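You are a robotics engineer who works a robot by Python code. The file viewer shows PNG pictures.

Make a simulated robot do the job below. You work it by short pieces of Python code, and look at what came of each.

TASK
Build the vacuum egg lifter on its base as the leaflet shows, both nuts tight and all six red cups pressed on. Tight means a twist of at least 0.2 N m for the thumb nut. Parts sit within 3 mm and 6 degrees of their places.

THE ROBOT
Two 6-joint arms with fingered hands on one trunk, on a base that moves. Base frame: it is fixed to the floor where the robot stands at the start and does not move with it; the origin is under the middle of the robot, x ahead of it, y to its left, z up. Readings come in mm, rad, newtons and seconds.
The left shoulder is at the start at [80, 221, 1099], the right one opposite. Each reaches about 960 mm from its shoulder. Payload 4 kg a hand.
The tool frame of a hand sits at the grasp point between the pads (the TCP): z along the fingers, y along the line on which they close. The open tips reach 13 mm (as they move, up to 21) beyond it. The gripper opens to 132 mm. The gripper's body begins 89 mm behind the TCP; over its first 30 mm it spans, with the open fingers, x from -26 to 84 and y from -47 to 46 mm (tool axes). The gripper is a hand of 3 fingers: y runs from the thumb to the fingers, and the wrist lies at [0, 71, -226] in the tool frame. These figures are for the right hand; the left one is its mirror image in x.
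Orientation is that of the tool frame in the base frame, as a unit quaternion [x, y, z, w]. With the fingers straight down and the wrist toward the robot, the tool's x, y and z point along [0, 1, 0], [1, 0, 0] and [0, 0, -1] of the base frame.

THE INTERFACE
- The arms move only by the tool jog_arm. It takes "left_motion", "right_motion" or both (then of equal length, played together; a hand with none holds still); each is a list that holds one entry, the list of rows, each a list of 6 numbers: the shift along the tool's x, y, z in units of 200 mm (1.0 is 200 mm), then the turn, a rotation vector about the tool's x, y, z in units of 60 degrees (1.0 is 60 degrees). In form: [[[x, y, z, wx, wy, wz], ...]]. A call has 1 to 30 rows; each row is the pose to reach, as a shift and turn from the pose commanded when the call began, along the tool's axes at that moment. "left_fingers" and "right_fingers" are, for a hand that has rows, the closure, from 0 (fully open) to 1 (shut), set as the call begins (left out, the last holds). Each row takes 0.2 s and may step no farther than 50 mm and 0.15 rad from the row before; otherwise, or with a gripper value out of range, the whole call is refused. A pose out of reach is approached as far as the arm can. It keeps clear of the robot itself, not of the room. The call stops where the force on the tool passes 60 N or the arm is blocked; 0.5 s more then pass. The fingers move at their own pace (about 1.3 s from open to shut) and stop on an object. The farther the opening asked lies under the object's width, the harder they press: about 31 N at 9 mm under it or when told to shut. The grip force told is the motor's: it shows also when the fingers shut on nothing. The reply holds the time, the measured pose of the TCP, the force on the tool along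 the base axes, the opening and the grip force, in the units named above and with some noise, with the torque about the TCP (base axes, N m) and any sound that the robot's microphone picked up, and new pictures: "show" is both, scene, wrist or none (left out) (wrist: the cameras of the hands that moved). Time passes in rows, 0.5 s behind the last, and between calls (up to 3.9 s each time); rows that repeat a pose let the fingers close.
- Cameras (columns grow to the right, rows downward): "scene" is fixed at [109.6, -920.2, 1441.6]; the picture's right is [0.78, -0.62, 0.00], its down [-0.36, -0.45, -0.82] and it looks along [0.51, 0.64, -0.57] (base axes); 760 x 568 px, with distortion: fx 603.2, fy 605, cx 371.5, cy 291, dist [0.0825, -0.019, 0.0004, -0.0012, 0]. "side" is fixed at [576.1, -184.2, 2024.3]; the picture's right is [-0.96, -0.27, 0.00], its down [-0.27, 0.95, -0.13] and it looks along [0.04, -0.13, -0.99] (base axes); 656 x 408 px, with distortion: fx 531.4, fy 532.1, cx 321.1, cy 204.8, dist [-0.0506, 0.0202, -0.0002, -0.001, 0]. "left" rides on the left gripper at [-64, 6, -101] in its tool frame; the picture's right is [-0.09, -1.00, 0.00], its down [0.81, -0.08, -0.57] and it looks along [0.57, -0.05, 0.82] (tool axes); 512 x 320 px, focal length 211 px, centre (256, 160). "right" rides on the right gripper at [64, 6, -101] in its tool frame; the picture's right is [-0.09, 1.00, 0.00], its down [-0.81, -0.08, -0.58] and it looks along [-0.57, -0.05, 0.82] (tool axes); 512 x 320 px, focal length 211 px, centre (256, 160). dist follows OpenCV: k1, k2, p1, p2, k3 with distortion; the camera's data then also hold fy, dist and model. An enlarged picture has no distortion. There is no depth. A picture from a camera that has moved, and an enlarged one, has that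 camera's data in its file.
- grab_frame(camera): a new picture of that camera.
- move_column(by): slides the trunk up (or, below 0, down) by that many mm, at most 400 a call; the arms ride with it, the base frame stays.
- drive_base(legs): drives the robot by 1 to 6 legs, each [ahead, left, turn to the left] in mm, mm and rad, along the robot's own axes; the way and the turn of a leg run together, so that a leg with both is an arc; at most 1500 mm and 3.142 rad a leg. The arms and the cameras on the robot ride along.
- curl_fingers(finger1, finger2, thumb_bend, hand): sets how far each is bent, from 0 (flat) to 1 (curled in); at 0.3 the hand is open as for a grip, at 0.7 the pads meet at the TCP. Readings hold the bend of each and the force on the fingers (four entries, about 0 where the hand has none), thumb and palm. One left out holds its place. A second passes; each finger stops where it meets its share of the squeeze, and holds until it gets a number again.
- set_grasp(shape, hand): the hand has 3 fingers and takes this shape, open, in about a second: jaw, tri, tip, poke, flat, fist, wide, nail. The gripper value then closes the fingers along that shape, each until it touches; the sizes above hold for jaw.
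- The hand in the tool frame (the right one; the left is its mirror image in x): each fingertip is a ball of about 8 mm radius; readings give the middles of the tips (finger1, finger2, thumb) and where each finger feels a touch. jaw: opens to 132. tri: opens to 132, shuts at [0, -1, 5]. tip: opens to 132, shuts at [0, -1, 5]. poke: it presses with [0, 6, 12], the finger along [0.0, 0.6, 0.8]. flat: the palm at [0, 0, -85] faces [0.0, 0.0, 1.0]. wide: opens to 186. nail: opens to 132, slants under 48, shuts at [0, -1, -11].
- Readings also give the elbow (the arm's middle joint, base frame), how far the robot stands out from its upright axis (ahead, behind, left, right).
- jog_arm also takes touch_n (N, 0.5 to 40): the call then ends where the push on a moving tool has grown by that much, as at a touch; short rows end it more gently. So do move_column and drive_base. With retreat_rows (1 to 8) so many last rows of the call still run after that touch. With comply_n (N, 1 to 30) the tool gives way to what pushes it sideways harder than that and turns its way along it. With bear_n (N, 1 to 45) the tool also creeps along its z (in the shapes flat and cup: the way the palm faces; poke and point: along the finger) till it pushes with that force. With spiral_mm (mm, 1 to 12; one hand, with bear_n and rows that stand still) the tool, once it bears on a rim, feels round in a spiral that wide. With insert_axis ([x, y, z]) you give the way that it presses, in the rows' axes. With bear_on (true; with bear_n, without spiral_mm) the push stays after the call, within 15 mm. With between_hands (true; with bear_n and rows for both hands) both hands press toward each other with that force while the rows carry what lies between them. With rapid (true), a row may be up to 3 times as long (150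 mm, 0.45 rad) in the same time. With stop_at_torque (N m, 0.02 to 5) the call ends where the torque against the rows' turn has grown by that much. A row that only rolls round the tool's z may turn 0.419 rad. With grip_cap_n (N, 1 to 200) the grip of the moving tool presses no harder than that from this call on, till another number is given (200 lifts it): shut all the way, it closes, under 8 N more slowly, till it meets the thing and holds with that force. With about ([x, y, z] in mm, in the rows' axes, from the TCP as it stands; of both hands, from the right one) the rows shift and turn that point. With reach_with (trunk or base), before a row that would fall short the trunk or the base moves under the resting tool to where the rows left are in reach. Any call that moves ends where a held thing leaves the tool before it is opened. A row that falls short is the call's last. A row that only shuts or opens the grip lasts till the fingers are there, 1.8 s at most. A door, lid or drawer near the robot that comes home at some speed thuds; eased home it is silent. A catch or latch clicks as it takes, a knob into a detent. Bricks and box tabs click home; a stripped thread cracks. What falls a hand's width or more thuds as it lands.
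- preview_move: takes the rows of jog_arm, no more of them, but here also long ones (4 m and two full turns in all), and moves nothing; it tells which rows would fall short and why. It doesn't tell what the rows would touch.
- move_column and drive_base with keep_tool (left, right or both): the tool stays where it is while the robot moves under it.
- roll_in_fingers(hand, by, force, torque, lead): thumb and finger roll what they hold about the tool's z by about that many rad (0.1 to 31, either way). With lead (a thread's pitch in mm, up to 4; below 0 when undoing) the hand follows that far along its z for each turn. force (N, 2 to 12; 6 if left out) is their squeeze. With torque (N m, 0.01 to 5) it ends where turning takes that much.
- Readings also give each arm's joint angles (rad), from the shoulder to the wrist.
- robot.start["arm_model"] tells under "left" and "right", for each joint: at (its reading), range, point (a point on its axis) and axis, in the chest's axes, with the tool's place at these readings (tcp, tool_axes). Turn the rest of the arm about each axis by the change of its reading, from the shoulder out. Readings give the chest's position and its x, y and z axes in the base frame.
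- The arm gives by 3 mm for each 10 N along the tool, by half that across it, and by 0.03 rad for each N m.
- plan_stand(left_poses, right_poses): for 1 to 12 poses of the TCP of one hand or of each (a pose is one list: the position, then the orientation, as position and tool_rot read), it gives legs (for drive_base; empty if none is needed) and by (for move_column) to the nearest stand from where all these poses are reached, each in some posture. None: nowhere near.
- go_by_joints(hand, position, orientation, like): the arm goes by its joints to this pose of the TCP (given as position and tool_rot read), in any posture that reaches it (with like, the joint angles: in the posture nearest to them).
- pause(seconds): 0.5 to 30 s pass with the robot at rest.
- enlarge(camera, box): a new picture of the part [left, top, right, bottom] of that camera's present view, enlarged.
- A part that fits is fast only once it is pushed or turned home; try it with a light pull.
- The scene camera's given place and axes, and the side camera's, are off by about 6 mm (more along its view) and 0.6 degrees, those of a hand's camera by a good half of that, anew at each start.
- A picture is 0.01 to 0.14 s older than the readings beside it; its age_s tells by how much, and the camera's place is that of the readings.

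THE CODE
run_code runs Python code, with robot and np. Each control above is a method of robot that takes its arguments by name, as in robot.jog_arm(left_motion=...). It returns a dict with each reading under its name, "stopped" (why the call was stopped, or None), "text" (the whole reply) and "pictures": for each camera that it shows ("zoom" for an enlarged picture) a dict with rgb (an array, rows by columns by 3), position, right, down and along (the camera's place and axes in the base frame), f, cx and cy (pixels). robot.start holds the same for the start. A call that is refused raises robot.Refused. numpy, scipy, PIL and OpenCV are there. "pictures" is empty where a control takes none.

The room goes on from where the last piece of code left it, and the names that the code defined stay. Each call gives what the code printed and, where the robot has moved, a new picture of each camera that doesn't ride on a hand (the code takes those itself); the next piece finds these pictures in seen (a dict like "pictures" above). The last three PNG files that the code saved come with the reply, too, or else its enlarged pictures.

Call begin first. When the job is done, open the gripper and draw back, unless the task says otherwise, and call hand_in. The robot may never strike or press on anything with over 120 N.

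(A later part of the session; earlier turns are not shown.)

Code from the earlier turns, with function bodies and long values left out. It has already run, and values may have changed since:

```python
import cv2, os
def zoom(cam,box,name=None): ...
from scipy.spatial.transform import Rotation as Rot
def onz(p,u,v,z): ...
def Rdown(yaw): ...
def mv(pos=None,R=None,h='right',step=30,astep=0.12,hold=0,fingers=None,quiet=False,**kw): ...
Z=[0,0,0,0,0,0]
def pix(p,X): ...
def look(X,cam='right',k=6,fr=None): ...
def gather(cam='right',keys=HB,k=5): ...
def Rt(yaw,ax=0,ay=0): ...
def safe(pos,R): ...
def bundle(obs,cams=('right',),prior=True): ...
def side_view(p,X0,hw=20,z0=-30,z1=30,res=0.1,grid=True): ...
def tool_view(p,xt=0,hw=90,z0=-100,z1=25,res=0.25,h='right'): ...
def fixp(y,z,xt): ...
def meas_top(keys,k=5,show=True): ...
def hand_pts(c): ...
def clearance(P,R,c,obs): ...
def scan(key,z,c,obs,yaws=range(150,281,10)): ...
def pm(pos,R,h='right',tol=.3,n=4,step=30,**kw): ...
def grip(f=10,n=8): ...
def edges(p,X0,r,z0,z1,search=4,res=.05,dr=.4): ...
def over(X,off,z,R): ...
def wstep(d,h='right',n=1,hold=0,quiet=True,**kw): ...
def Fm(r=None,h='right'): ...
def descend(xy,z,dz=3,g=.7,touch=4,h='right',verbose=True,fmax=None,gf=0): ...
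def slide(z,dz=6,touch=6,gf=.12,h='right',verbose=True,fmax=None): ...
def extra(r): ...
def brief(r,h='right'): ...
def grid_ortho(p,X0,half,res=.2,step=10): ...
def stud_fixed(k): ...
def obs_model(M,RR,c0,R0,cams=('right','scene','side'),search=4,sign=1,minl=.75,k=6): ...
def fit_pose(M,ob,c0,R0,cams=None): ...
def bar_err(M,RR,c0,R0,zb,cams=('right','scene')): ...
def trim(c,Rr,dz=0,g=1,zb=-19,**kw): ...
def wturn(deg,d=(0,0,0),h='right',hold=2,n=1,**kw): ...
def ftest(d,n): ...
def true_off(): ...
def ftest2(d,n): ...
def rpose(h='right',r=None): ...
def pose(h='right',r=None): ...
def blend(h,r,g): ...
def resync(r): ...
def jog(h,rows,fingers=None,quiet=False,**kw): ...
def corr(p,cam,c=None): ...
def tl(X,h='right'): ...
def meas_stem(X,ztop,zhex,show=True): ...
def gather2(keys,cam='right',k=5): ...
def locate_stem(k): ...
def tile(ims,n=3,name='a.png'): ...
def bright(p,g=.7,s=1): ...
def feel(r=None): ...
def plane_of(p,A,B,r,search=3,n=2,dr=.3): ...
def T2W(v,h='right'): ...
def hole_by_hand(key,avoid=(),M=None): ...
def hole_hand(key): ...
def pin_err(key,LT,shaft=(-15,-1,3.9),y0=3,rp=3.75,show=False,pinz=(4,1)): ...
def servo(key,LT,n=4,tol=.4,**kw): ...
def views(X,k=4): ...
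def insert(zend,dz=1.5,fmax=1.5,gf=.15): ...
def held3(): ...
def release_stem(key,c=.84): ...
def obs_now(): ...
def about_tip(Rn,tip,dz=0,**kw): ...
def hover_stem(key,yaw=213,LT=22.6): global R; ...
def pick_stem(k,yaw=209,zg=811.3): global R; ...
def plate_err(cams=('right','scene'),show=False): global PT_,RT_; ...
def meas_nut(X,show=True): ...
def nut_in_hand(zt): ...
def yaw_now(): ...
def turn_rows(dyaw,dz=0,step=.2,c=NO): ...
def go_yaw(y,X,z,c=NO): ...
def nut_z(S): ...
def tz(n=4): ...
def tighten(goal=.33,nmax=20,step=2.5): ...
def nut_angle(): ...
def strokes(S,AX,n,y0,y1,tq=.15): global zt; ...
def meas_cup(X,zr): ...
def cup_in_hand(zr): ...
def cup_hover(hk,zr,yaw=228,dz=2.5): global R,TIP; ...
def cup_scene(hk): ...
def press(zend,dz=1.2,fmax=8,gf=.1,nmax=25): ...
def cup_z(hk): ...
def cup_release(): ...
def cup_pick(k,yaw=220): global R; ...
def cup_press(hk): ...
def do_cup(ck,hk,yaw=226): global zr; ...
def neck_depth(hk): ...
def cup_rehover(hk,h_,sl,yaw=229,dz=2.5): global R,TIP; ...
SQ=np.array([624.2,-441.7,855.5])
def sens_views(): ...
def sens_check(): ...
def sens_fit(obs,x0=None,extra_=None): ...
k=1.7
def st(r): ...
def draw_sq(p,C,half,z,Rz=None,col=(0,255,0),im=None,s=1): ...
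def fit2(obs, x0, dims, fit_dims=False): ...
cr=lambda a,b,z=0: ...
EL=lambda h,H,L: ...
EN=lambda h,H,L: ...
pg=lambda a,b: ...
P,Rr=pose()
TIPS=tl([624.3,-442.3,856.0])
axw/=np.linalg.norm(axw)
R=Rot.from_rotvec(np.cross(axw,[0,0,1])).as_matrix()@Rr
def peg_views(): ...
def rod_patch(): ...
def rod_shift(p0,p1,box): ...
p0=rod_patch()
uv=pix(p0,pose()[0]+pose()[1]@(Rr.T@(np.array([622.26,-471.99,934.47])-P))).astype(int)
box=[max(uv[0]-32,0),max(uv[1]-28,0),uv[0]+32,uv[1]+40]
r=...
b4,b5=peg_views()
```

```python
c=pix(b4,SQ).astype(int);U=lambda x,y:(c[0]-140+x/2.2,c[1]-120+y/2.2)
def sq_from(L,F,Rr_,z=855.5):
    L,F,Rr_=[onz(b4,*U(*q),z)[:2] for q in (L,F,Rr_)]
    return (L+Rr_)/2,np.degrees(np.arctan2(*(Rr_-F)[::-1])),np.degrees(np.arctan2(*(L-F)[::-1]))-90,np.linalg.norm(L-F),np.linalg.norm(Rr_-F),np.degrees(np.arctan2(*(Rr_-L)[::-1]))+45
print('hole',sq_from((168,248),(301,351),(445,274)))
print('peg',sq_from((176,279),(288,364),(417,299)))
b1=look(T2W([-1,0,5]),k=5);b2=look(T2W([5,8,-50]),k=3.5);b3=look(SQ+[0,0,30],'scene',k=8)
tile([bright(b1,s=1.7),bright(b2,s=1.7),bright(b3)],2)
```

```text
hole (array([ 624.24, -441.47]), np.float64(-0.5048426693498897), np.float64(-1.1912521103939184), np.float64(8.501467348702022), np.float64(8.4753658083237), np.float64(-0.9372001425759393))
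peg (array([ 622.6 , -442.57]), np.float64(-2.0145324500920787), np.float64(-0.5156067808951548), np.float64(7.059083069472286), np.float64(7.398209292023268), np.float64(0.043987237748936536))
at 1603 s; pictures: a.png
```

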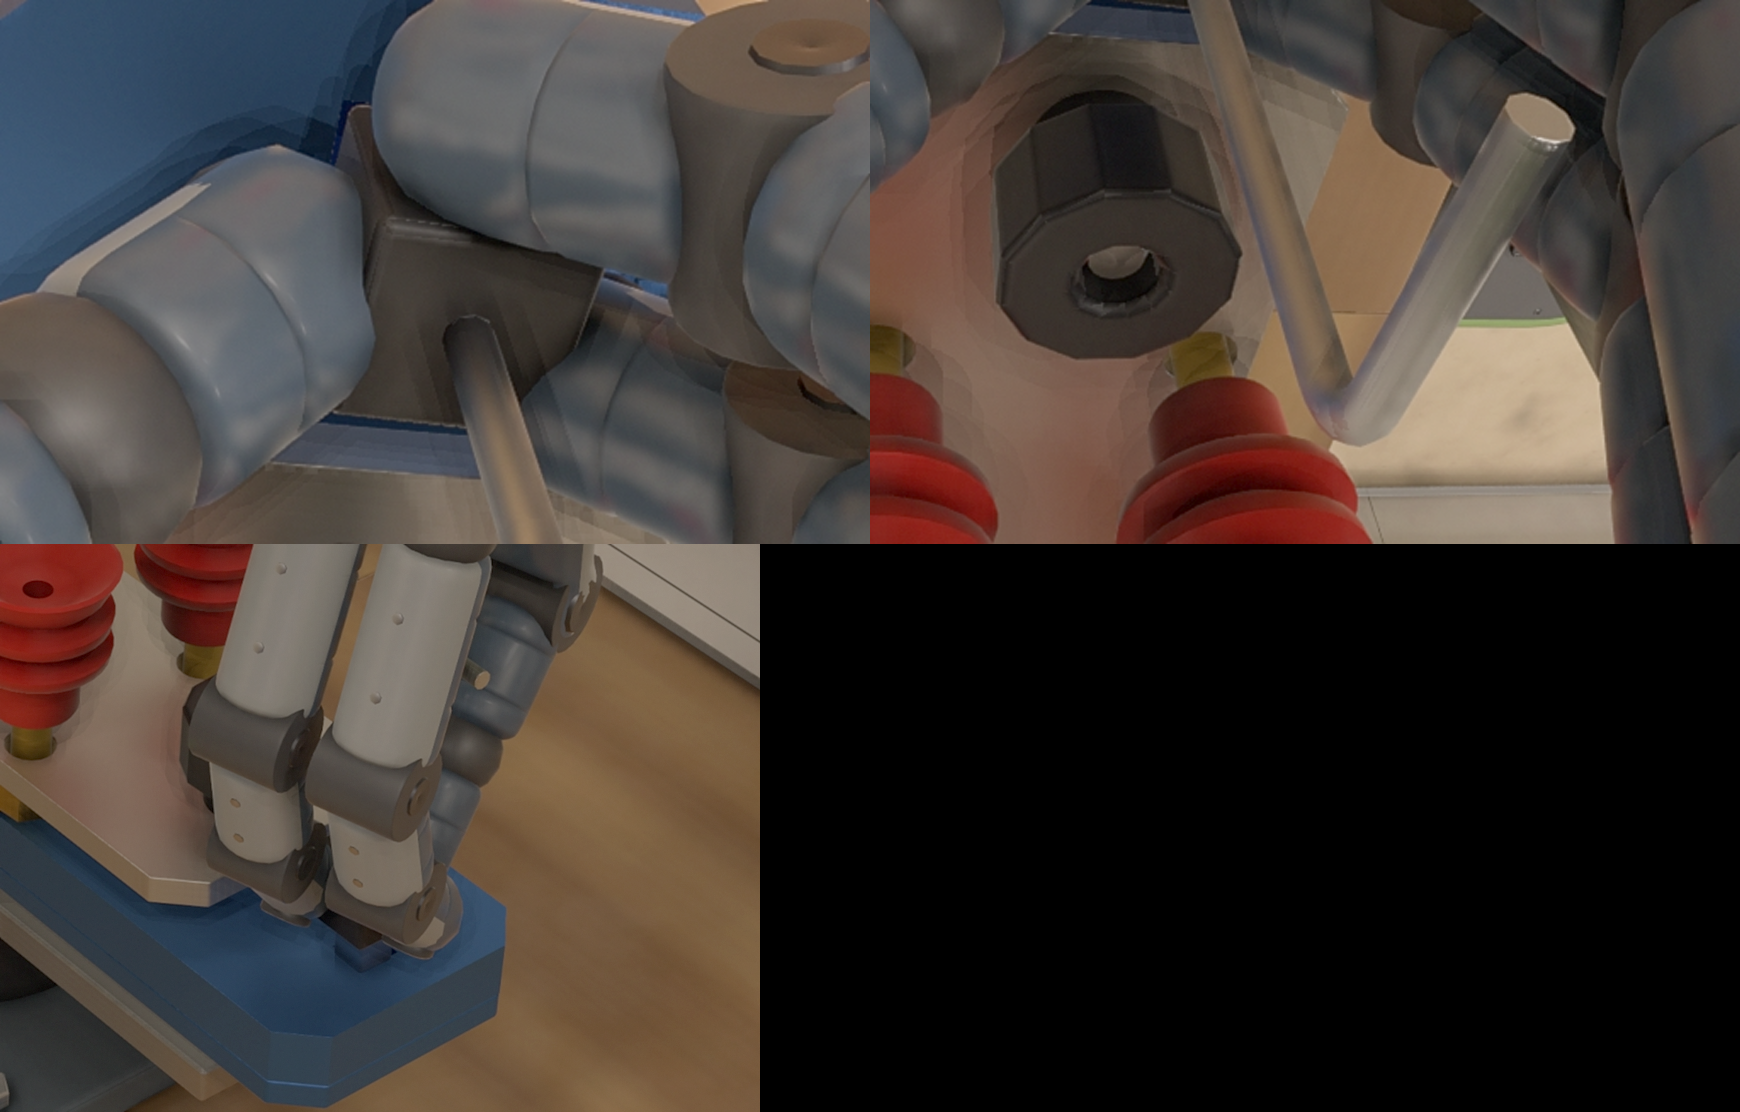

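```python
ob=[(b1,'h',cr(1,-1),(381/k,217/k)),(b1,'h',cr(1,-1,-1),(351/k,105/k)),(b1,'h',cr(0,0),(471/k,343/k)),(b2,'h',EL,(487/k,410/k)),(b2,'h',EN,(670/k,118/k)),
 (b3,'s',EN,(482,136)),(b4,'s',pg(-1,-1),U(288,364)),(b4,'s',pg(1,-1),U(417,299)),(b4,'s',pg(-1,1),U(176,279)),(b4,'s',cr(-1,-1,-1),U(288,265))]
DM=np.array([7.8,52,26]);Xs,Rs,_=fit2(ob,[624,-443,881],DM,True)
ZC=pose()[0][2]
r=wstep([0,0,1.5],hold=1);st(r);r=wstep([1.6,1.1,0],hold=4);st(r);print(pose()[0],Fm())
b1=look(T2W([-1,0,5]),k=5);b2=look(T2W([5,8,-50]),k=3.5);b3=look(SQ+[0,0,30],'scene',k=8);b4=look(SQ+[0,0,4],'scene',k=19)
def cut4():
    c=pix(b4,SQ).astype(int);return cv2.resize(bright(b4,.55)[c[1]-120:c[1]+90,c[0]-140:c[0]+140],None,fx=2.2,fy=2.2,interpolation=cv2.INTER_CUBIC)
tile([bright(b1,s=1.7),bright(b2,s=1.7),bright(b3),cut4()],2)
```

```text
top [ 622.88 -440.61  878.59] axis [-0.017, 0.016, 1.0] yaw -4.2 dims [ 8.14 53.92 26.08] shifts {'h': [-1.0, 0.1, -1.6], 's': [1.0, -0.1, 1.6]}
  res [0.42 0.08 0.3  0.6  0.4  0.12 0.06 0.29 0.4  0.45]
   6.1 [0.1, 2.1, 0.1, 0.0, 2.3, 0.0] [[12.2, 4.9, 3.1], [-12.5, 10.1, 4.7], [0.4, -11.5, 3.2]] [-0.3, -0.5, -0.1]
   6.1 [0.1, 2.2, 0.0, 0.0, 2.2, 0.0] [[12.2, 4.9, 3.1], [-12.5, 10.1, 4.7], [0.4, -11.5, 3.2]] [0.2, -0.1, 0.0]
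[ 626.67 -442.71  878.41] [-0.01 -0.12 -0.02]
at 1605 s; pictures: scene, side, a.png
```

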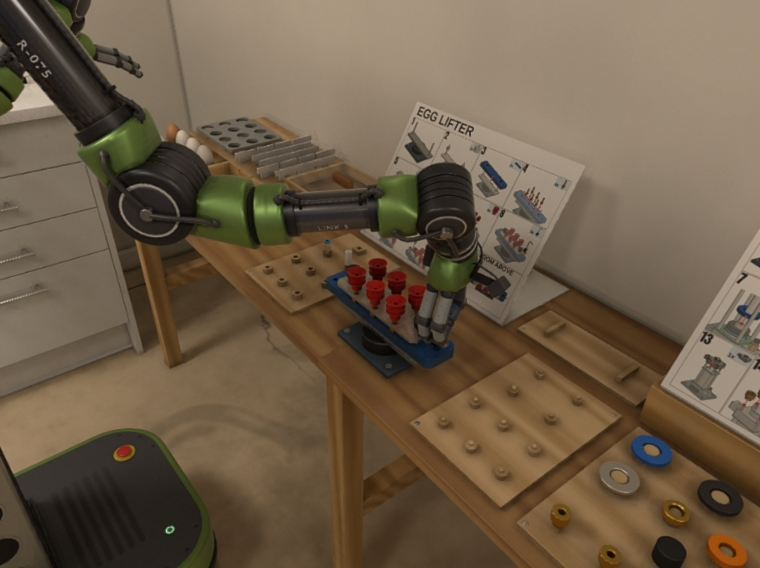

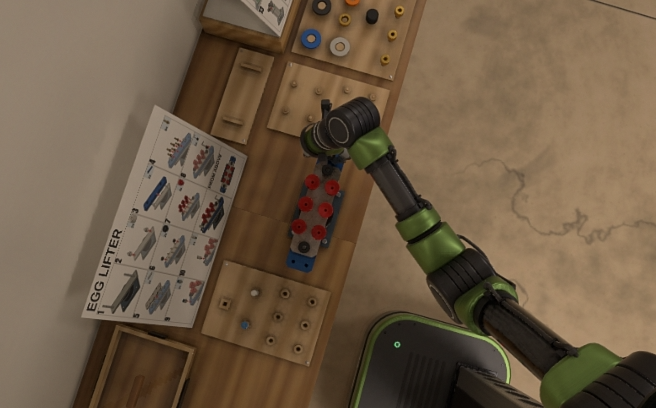

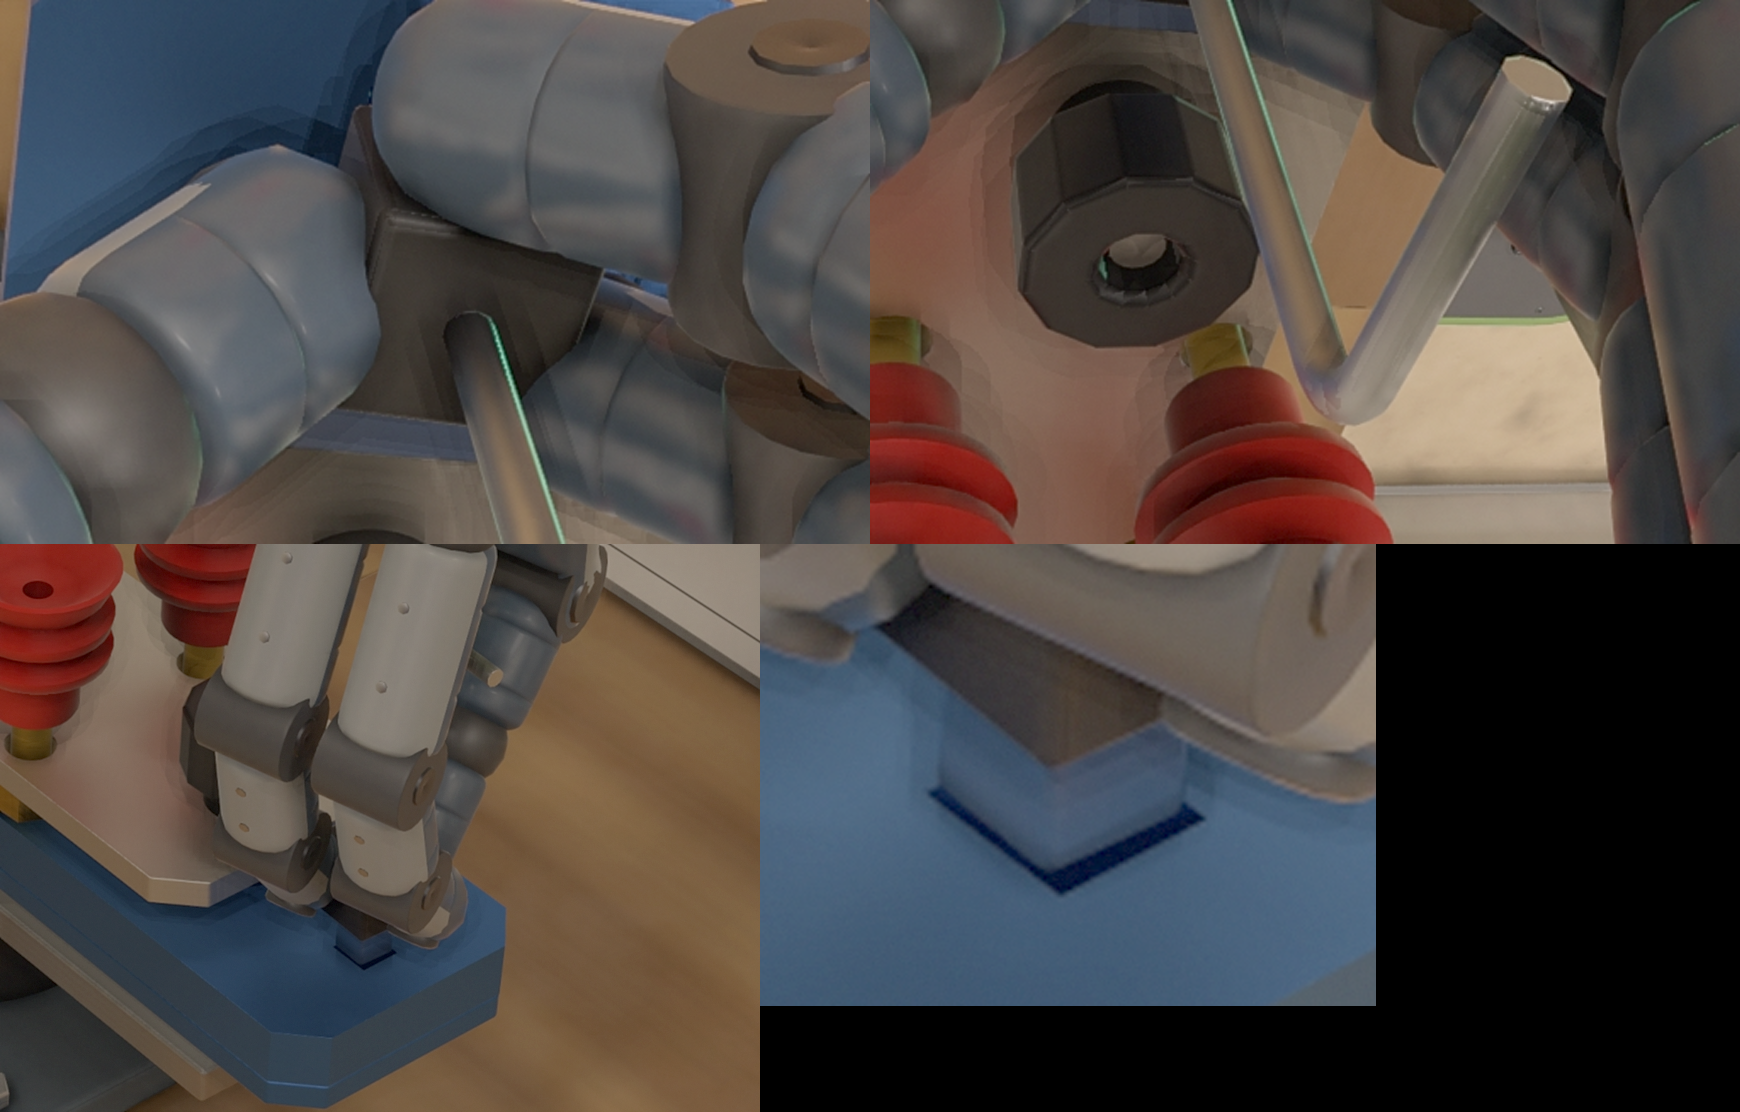

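```python
P,Rr=pose();TIPS=tl([624.6,-442.8,856.0]);T0=T2W(TIPS)
R=Rot.from_rotvec([0,.011,np.radians(2.4)]).as_matrix()@Rr
r=mv(T0+[.12,-.12,.2]-R@TIPS,R,astep=.02,hold=4,quiet=True);st(r)
b4=look(SQ+[0,0,4],'scene',k=19);v=[cut4()]
p0=rod_patch();box=[360,30,440,110];v.append(bright(p0))
tile(v,2)
```

```text
6.0 [0.1, 2.4, 0.0, 0.0, 2.3, 0.1] [[12.2, 4.9, 3.1], [-12.5, 10.1, 4.7], [0.4, -11.5, 3.2]] [-0.3, 0.0, -0.2]
at 1606 s; pictures: scene, side, a.png
```

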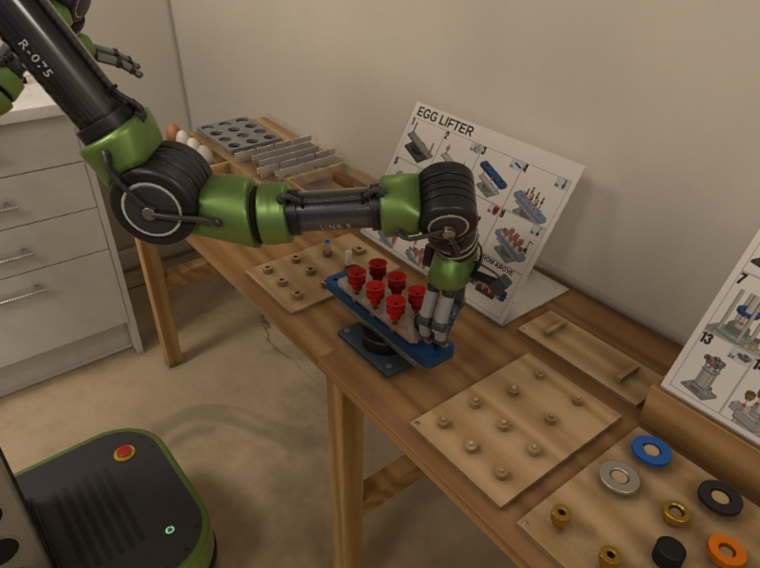

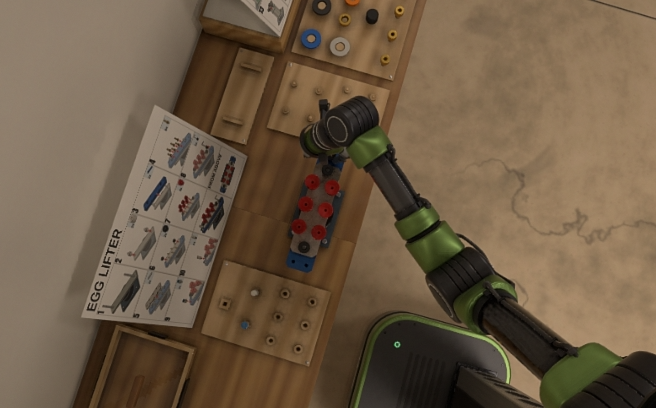

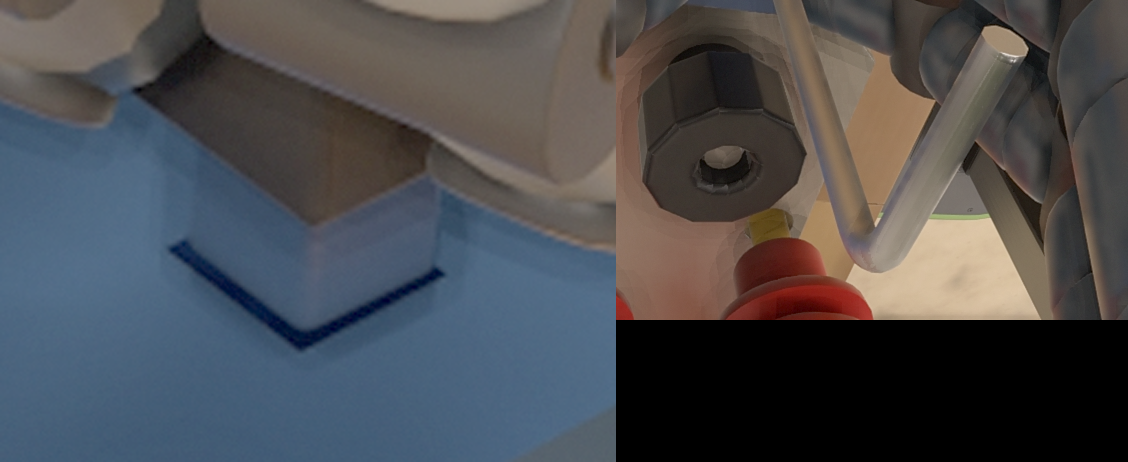

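```python
box=[358,22,418,85];v=[]
for i in range(4):
    r=wstep([.15 if i==0 else 0,.35 if i==0 else 0,-.7],hold=4);p1=rod_patch();s_=rod_shift(p0,p1,box);print(round(pose()[0][2],1),Fm(),r['right_width'],r['right_finger forces'],s_)
    b4=look(SQ+[0,0,4],'scene',k=19);v.append(cut4())
    if Fm()[2]>.5 or r['right_width']<5.2 or np.hypot(*s_[:2])>14: break
tile(v,2)
```

```text
878.0 [ 0.04 -0.01  0.16] 6.0 [0.1, 2.4, 0.0, 0.0, 2.5, 0.0] (0, 0, 1.0)
877.6 [ 0.15  0.   -0.29] 6.0 [0.1, 2.3, 0.0, 0.0, 2.5, 0.0] (0, 0, 1.0)
877.2 [-0.15 -0.16  0.14] 5.9 [0.0, 2.4, 0.0, 0.0, 2.3, 0.0] (-6, 26, 0.92)
at 1610 s; pictures: scene, side, a.png
```

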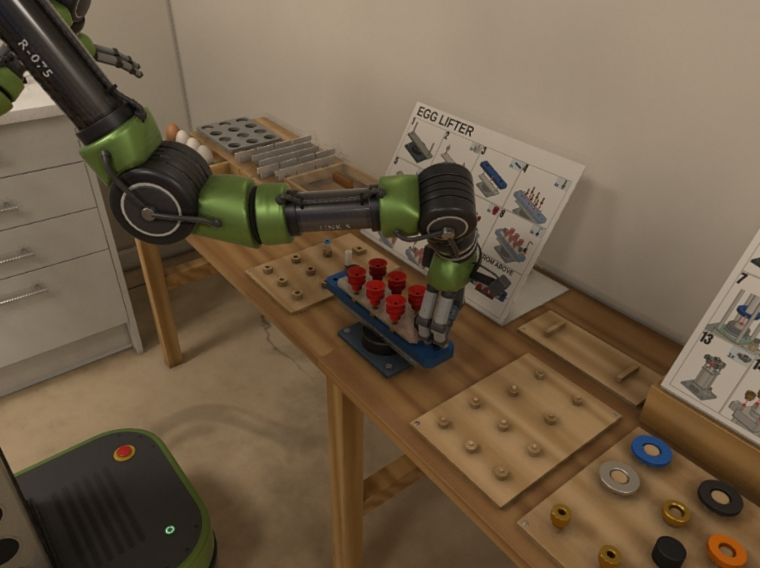

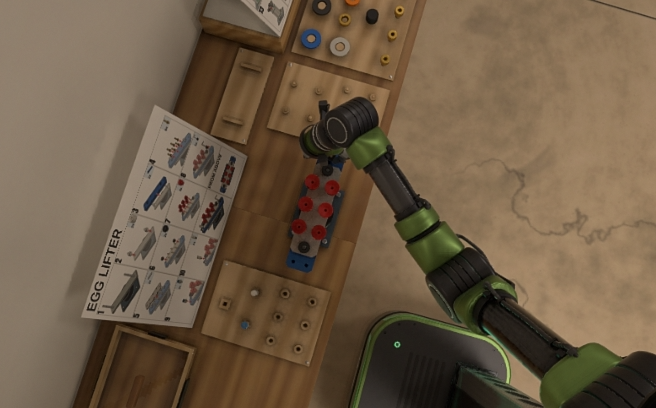

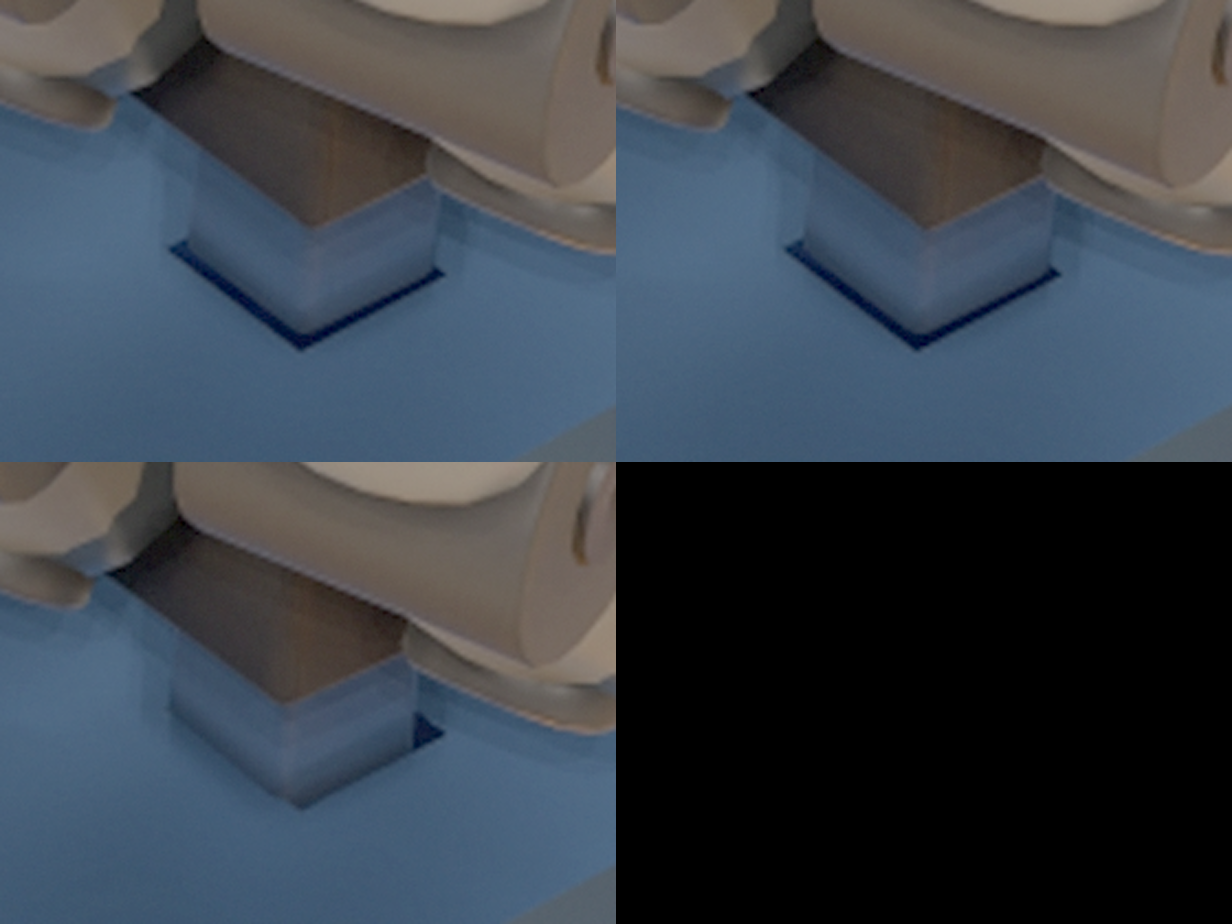

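```python
v=[]
for i in range(2):
    r=wstep([.35,-.2,0],hold=4);p1=rod_patch();s_=rod_shift(p0,p1,box);print(pose()[0],Fm(),r['right_width'],r['right_finger forces'],s_)
    b4=look(SQ+[0,0,4],'scene',k=19);v.append(cut4())
tile(v,2)
```

```text
[ 627.46 -442.66  877.4 ] [-0.09 -0.33  0.22] 5.9 [0.0, 2.2, 0.0, 0.0, 2.4, 0.0] (-5, 24, 0.93)
[ 627.74 -442.73  877.16] [-0.21 -0.05 -0.24] 5.9 [0.0, 2.7, 0.0, 0.1, 2.5, 0.0] (-9, 4, 0.95)
at 1612 s; pictures: scene, side, a.png
```

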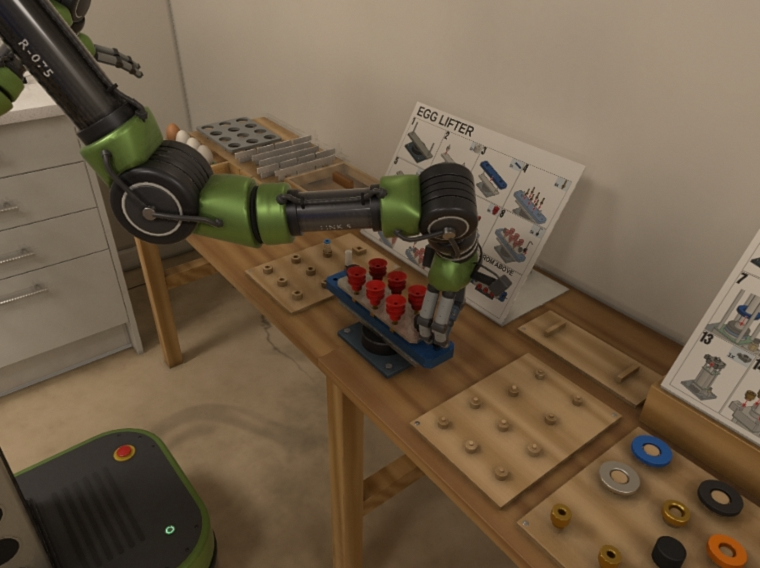

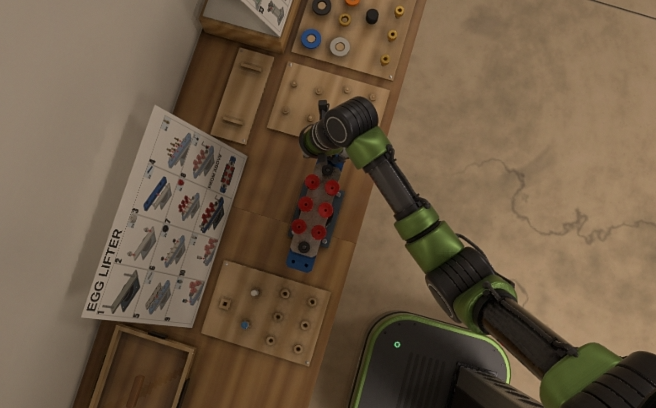

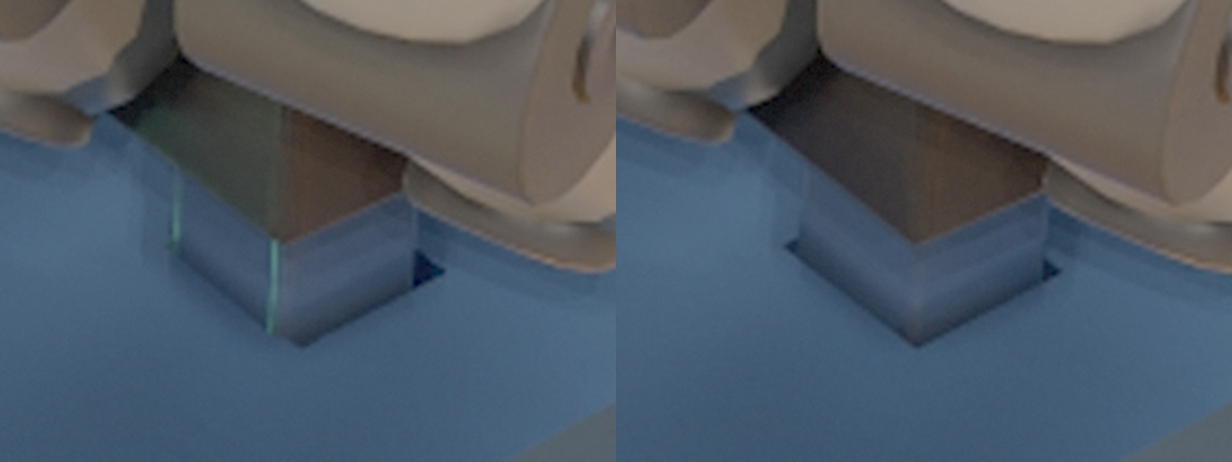

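```python
v=[]
for i in range(6):
    r=wstep([.1,0,-1],hold=4);p1=rod_patch();s_=rod_shift(p0,p1,box);print(pose()[0],Fm(),r['right_width'],r['right_finger forces'],s_)
    b4=look(SQ+[0,0,4],'scene',k=19);v.append(cut4())
    if Fm()[2]>.8 or r['right_width']<5.0 or np.hypot(*s_[:2])>40: break
tile(v,3)
```

```text
[ 627.62 -442.74  876.13] [-0.23 -0.05  0.01] 5.9 [0.0, 2.7, 0.0, 0.1, 2.5, 0.0] (-15, 13, 0.93)
[ 627.71 -442.65  875.2 ] [-0.23 -0.37  0.11] 5.9 [0.0, 2.8, 0.0, 0.0, 2.4, 0.0] (-19, 14, 0.93)
[ 627.77 -442.72  874.2 ] [-0.64  0.04 -0.19] 5.9 [0.0, 3.0, 0.0, 0.0, 2.2, 0.0] (-22, 16, 0.92)
[ 627.96 -442.64  873.  ] [ 0.02 -0.26 -0.14] 5.9 [0.1, 2.7, 0.1, 0.0, 2.5, 0.1] (-21, 40, 0.88)
at 1616 s; pictures: scene, side, a.png
```

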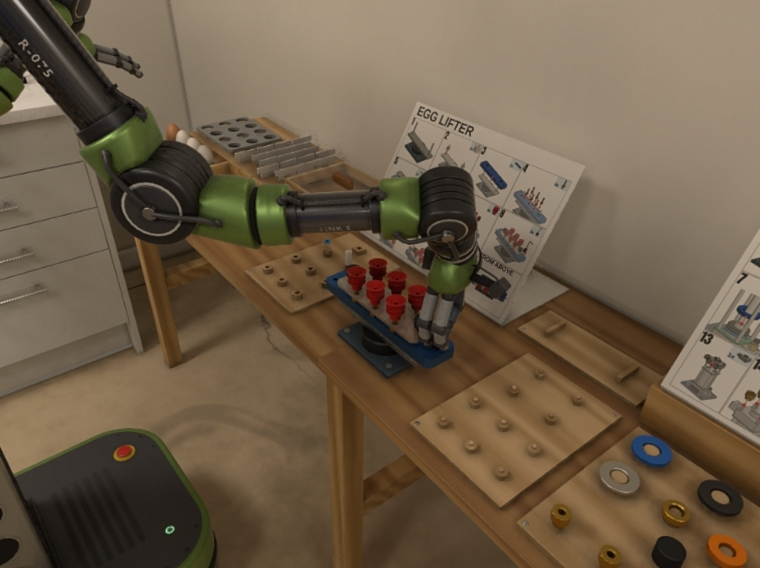

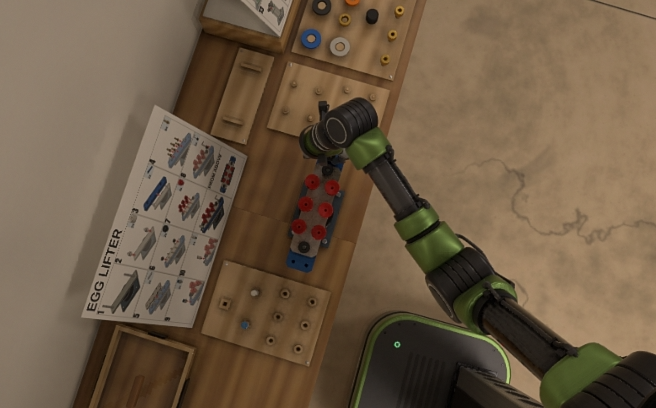

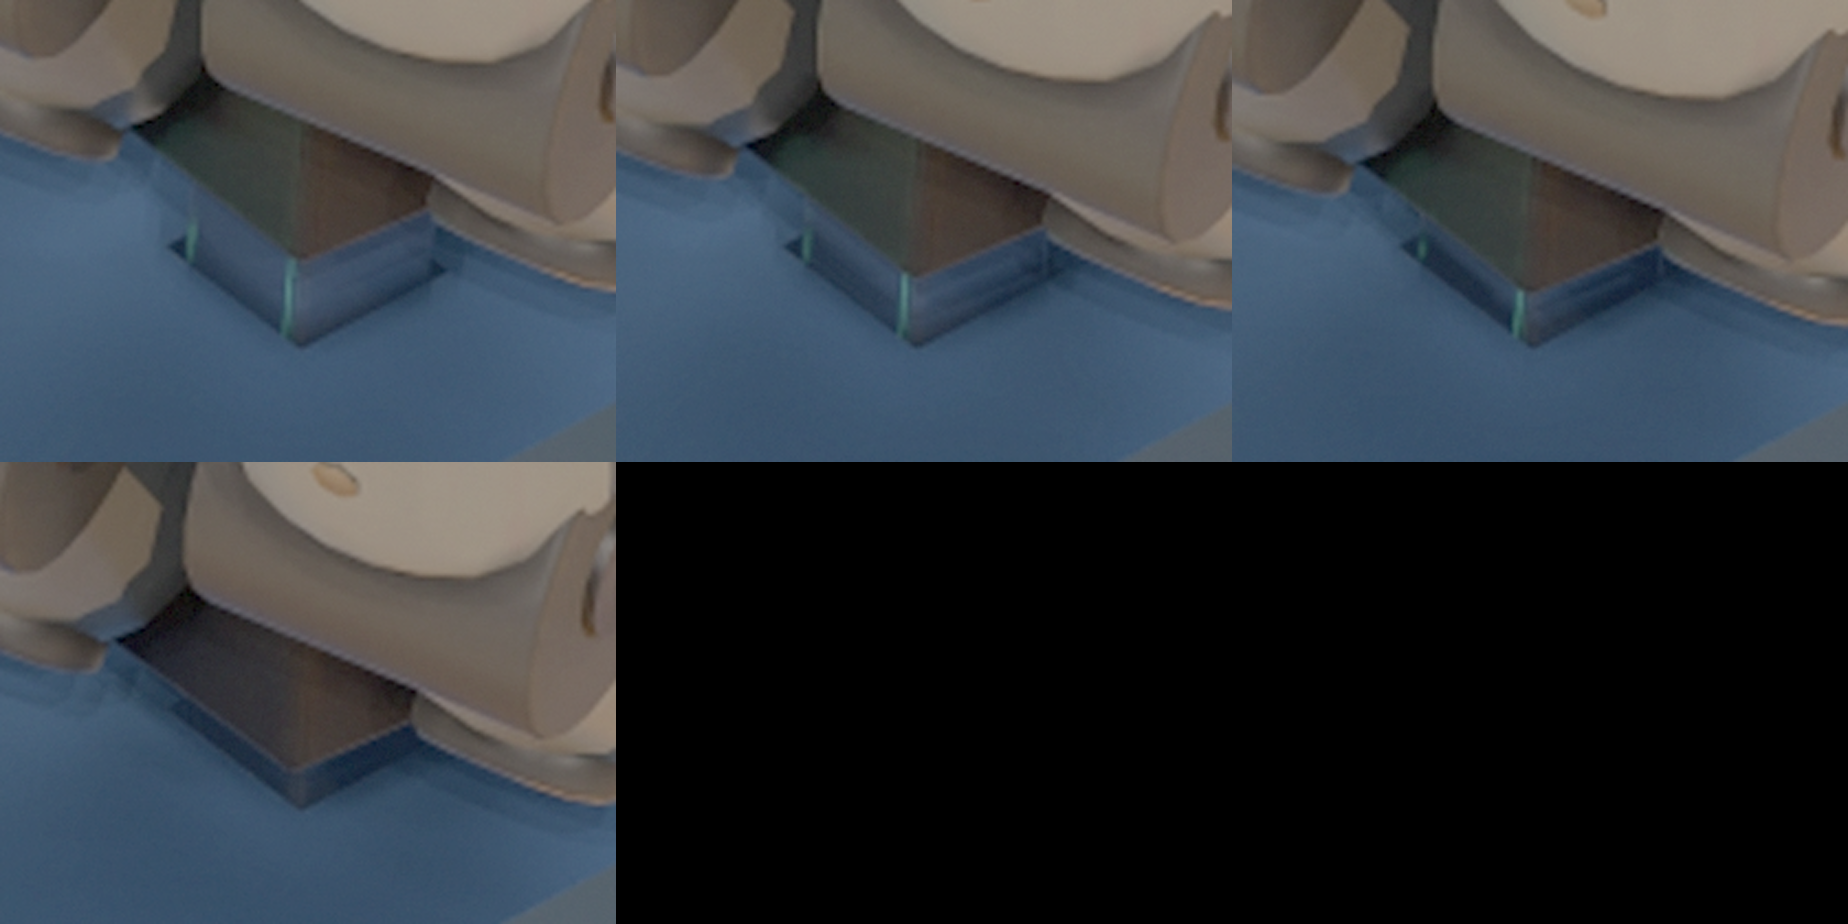

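```python
v=[]
for i in range(3):
    r=wstep([0,-.15,-.95],hold=4);p1=rod_patch();s_=rod_shift(p0,p1,box);print(pose()[0],Fm(),r['right_width'],r['right_finger forces'],s_)
    b4=look(SQ+[0,0,4],'scene',k=19);v.append(cut4())
    if Fm()[2]>.9 or r['right_width']<5.0 or np.hypot(*s_[:2])>65: break
tile(v,3)
```

```text
[ 627.72 -442.87  871.9 ] [-0.14 -0.06  0.61] 5.9 [0.1, 2.8, 0.0, 0.0, 2.5, 0.0] (-27, 40, 0.89)
[ 627.54 -442.98  870.98] [-0.62  0.22  0.81] 5.9 [0.0, 3.0, 0.1, 0.0, 2.4, 0.0] (-34, 40, 0.88)
[ 627.89 -443.06  869.95] [-1.02 -0.1   0.85] 6.7 [0.2, 1.9, 0.0, 0.0, 1.5, 0.0] (-5, -4, 0.98)
at 1620 s; pictures: scene, side, a.png
```

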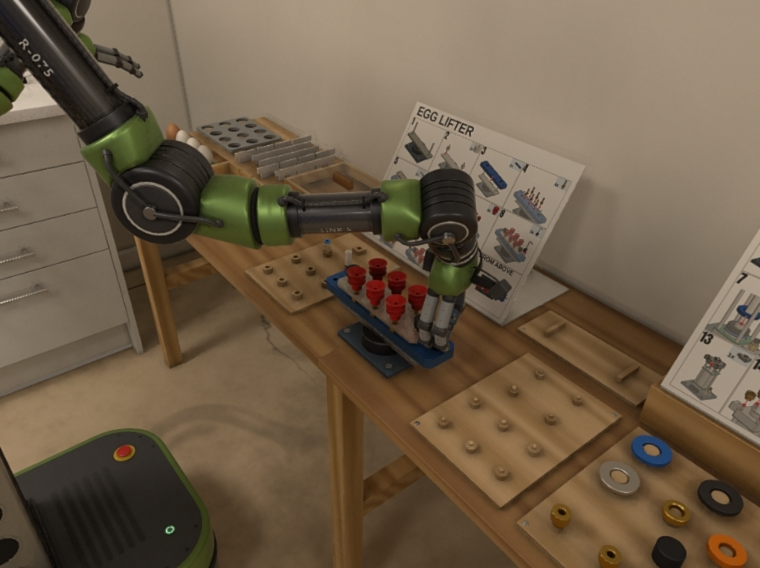

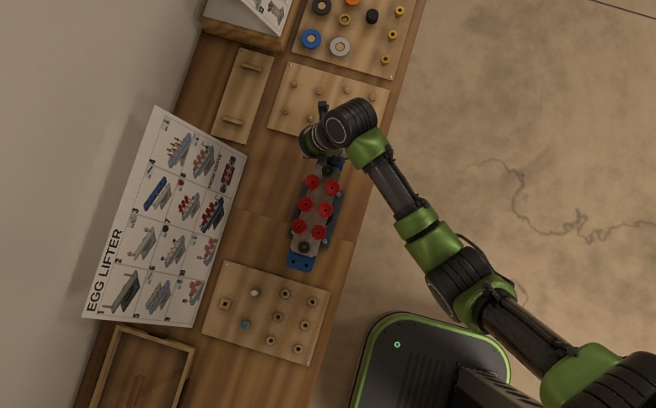

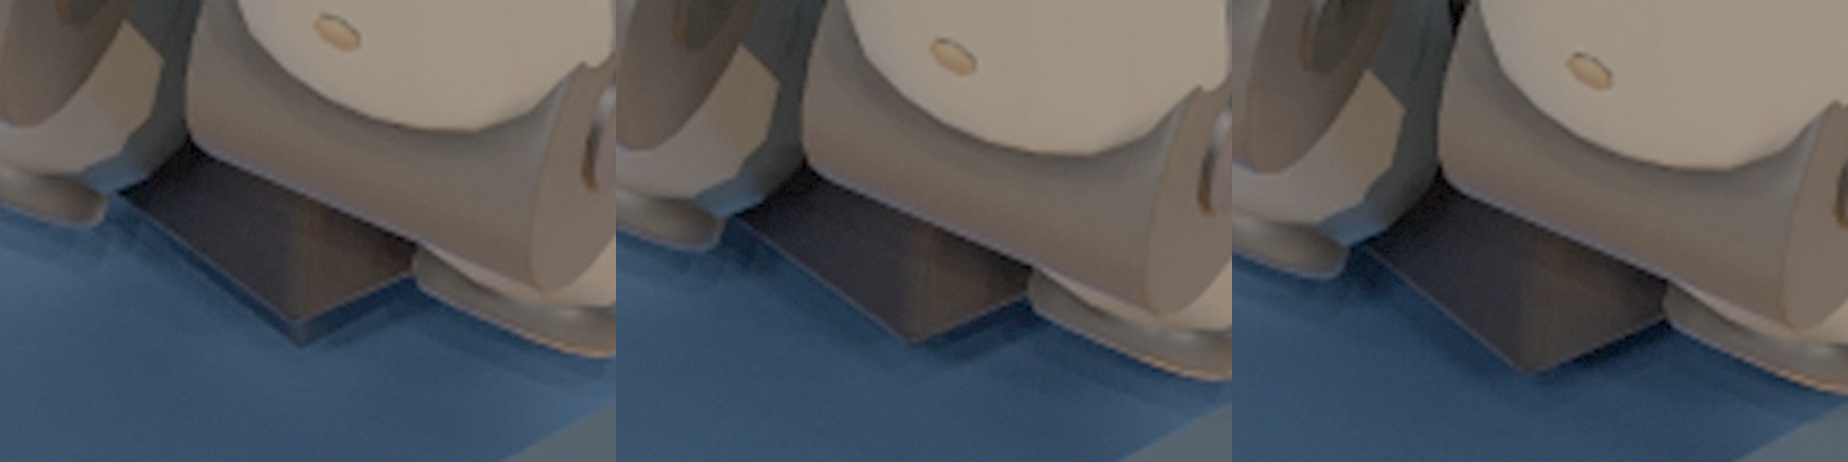

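```python
wstep([-.3,0,.9],hold=2)
r=jog('right',[Z]*4,fingers=.85,quiet=True);print(r['right_width'],r['right_finger forces'],Fm(),extra(r))
b4=look(SQ+[0,0,4],'scene',k=19);v=[cut4()]
r=wstep([0,0,4],n=2,hold=1);r=jog('right',[Z]*3,fingers=.76,quiet=True);print(r['right_width'],r['right_finger forces'],Fm(),extra(r))
r=wstep([0,0,14],n=4,hold=1,touch_n=2);r=jog('right',[Z]*3,fingers=.64,quiet=True);print(r['stopped'],r['right_width'],Fm())
b4=look(SQ+[0,0,4],'scene',k=19);v+=[cut4(),bright(look(T2W([0,2,-10]),k=1.9))]
tile(v,3)
```

```text
19.4 [0.0, 0.0, 0.0, 0.1, 0.0, 0.0] [0.35 0.28 1.14] 
32.4 [0.0, 0.0, 0.0, 0.1, 0.0, 0.1] [-0.06 -0.33  0.  ] 
None 47.4 [-0.06  0.27  0.  ]
at 1627 s; pictures: scene, side, a.png
```

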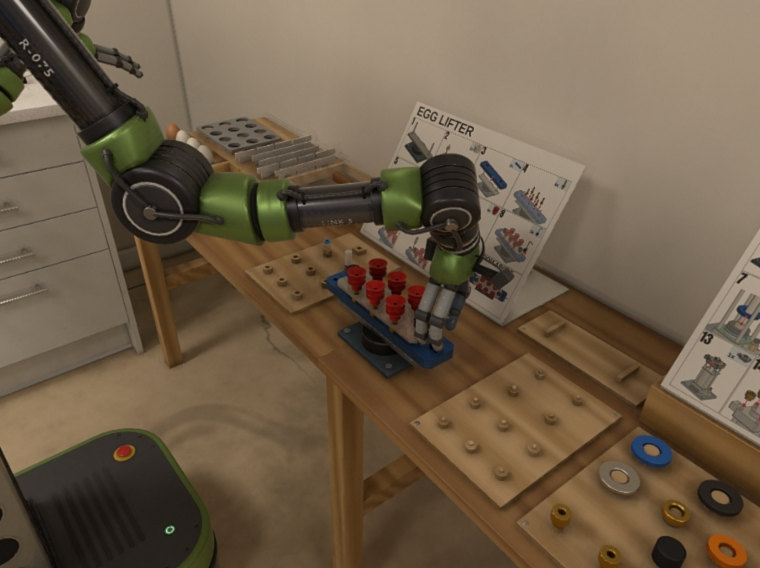

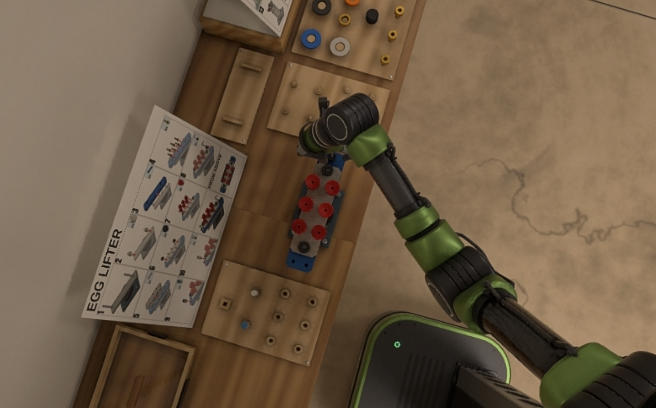

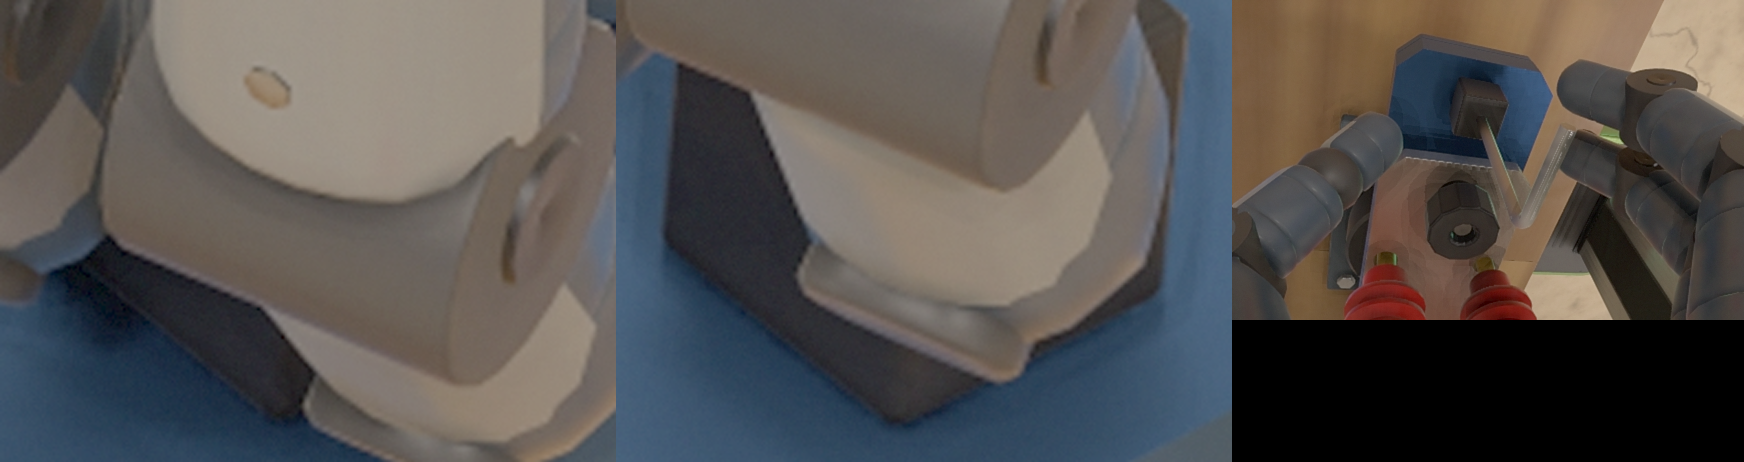

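```python
r=wstep([-3,0,65],n=10,touch_n=2);print(r['stopped'])
P,_=pose();mv([P[0],P[1],985],quiet=True);R=Rdown(209);mv([650,-250,985],R,quiet=True,hold=1)
sc=look(SQ+[0,0,30],'scene',k=7);sd=look(SQ+[0,0,10],'side',k=7)
im=bright(sc);draw_sq(sc,SQ,7.6,0,im=im);draw_sq(sc,SQ,7.6,15.2,im=im)
ps=plane_of(sc,SQ+[0,0,22],SQ+[0,0,60],1.9);print(ps['off'],ps['sl'])
tile([im,side_view(sc,SQ,28,-12,72,res=.148),grid_ortho(sd,SQ+[0,-5,15.2],28,.1,5)],3)
```

```text
None
0.6800000000000055 1.6653345369377348e-16
at 1634 s; pictures: scene, side, a.png
```

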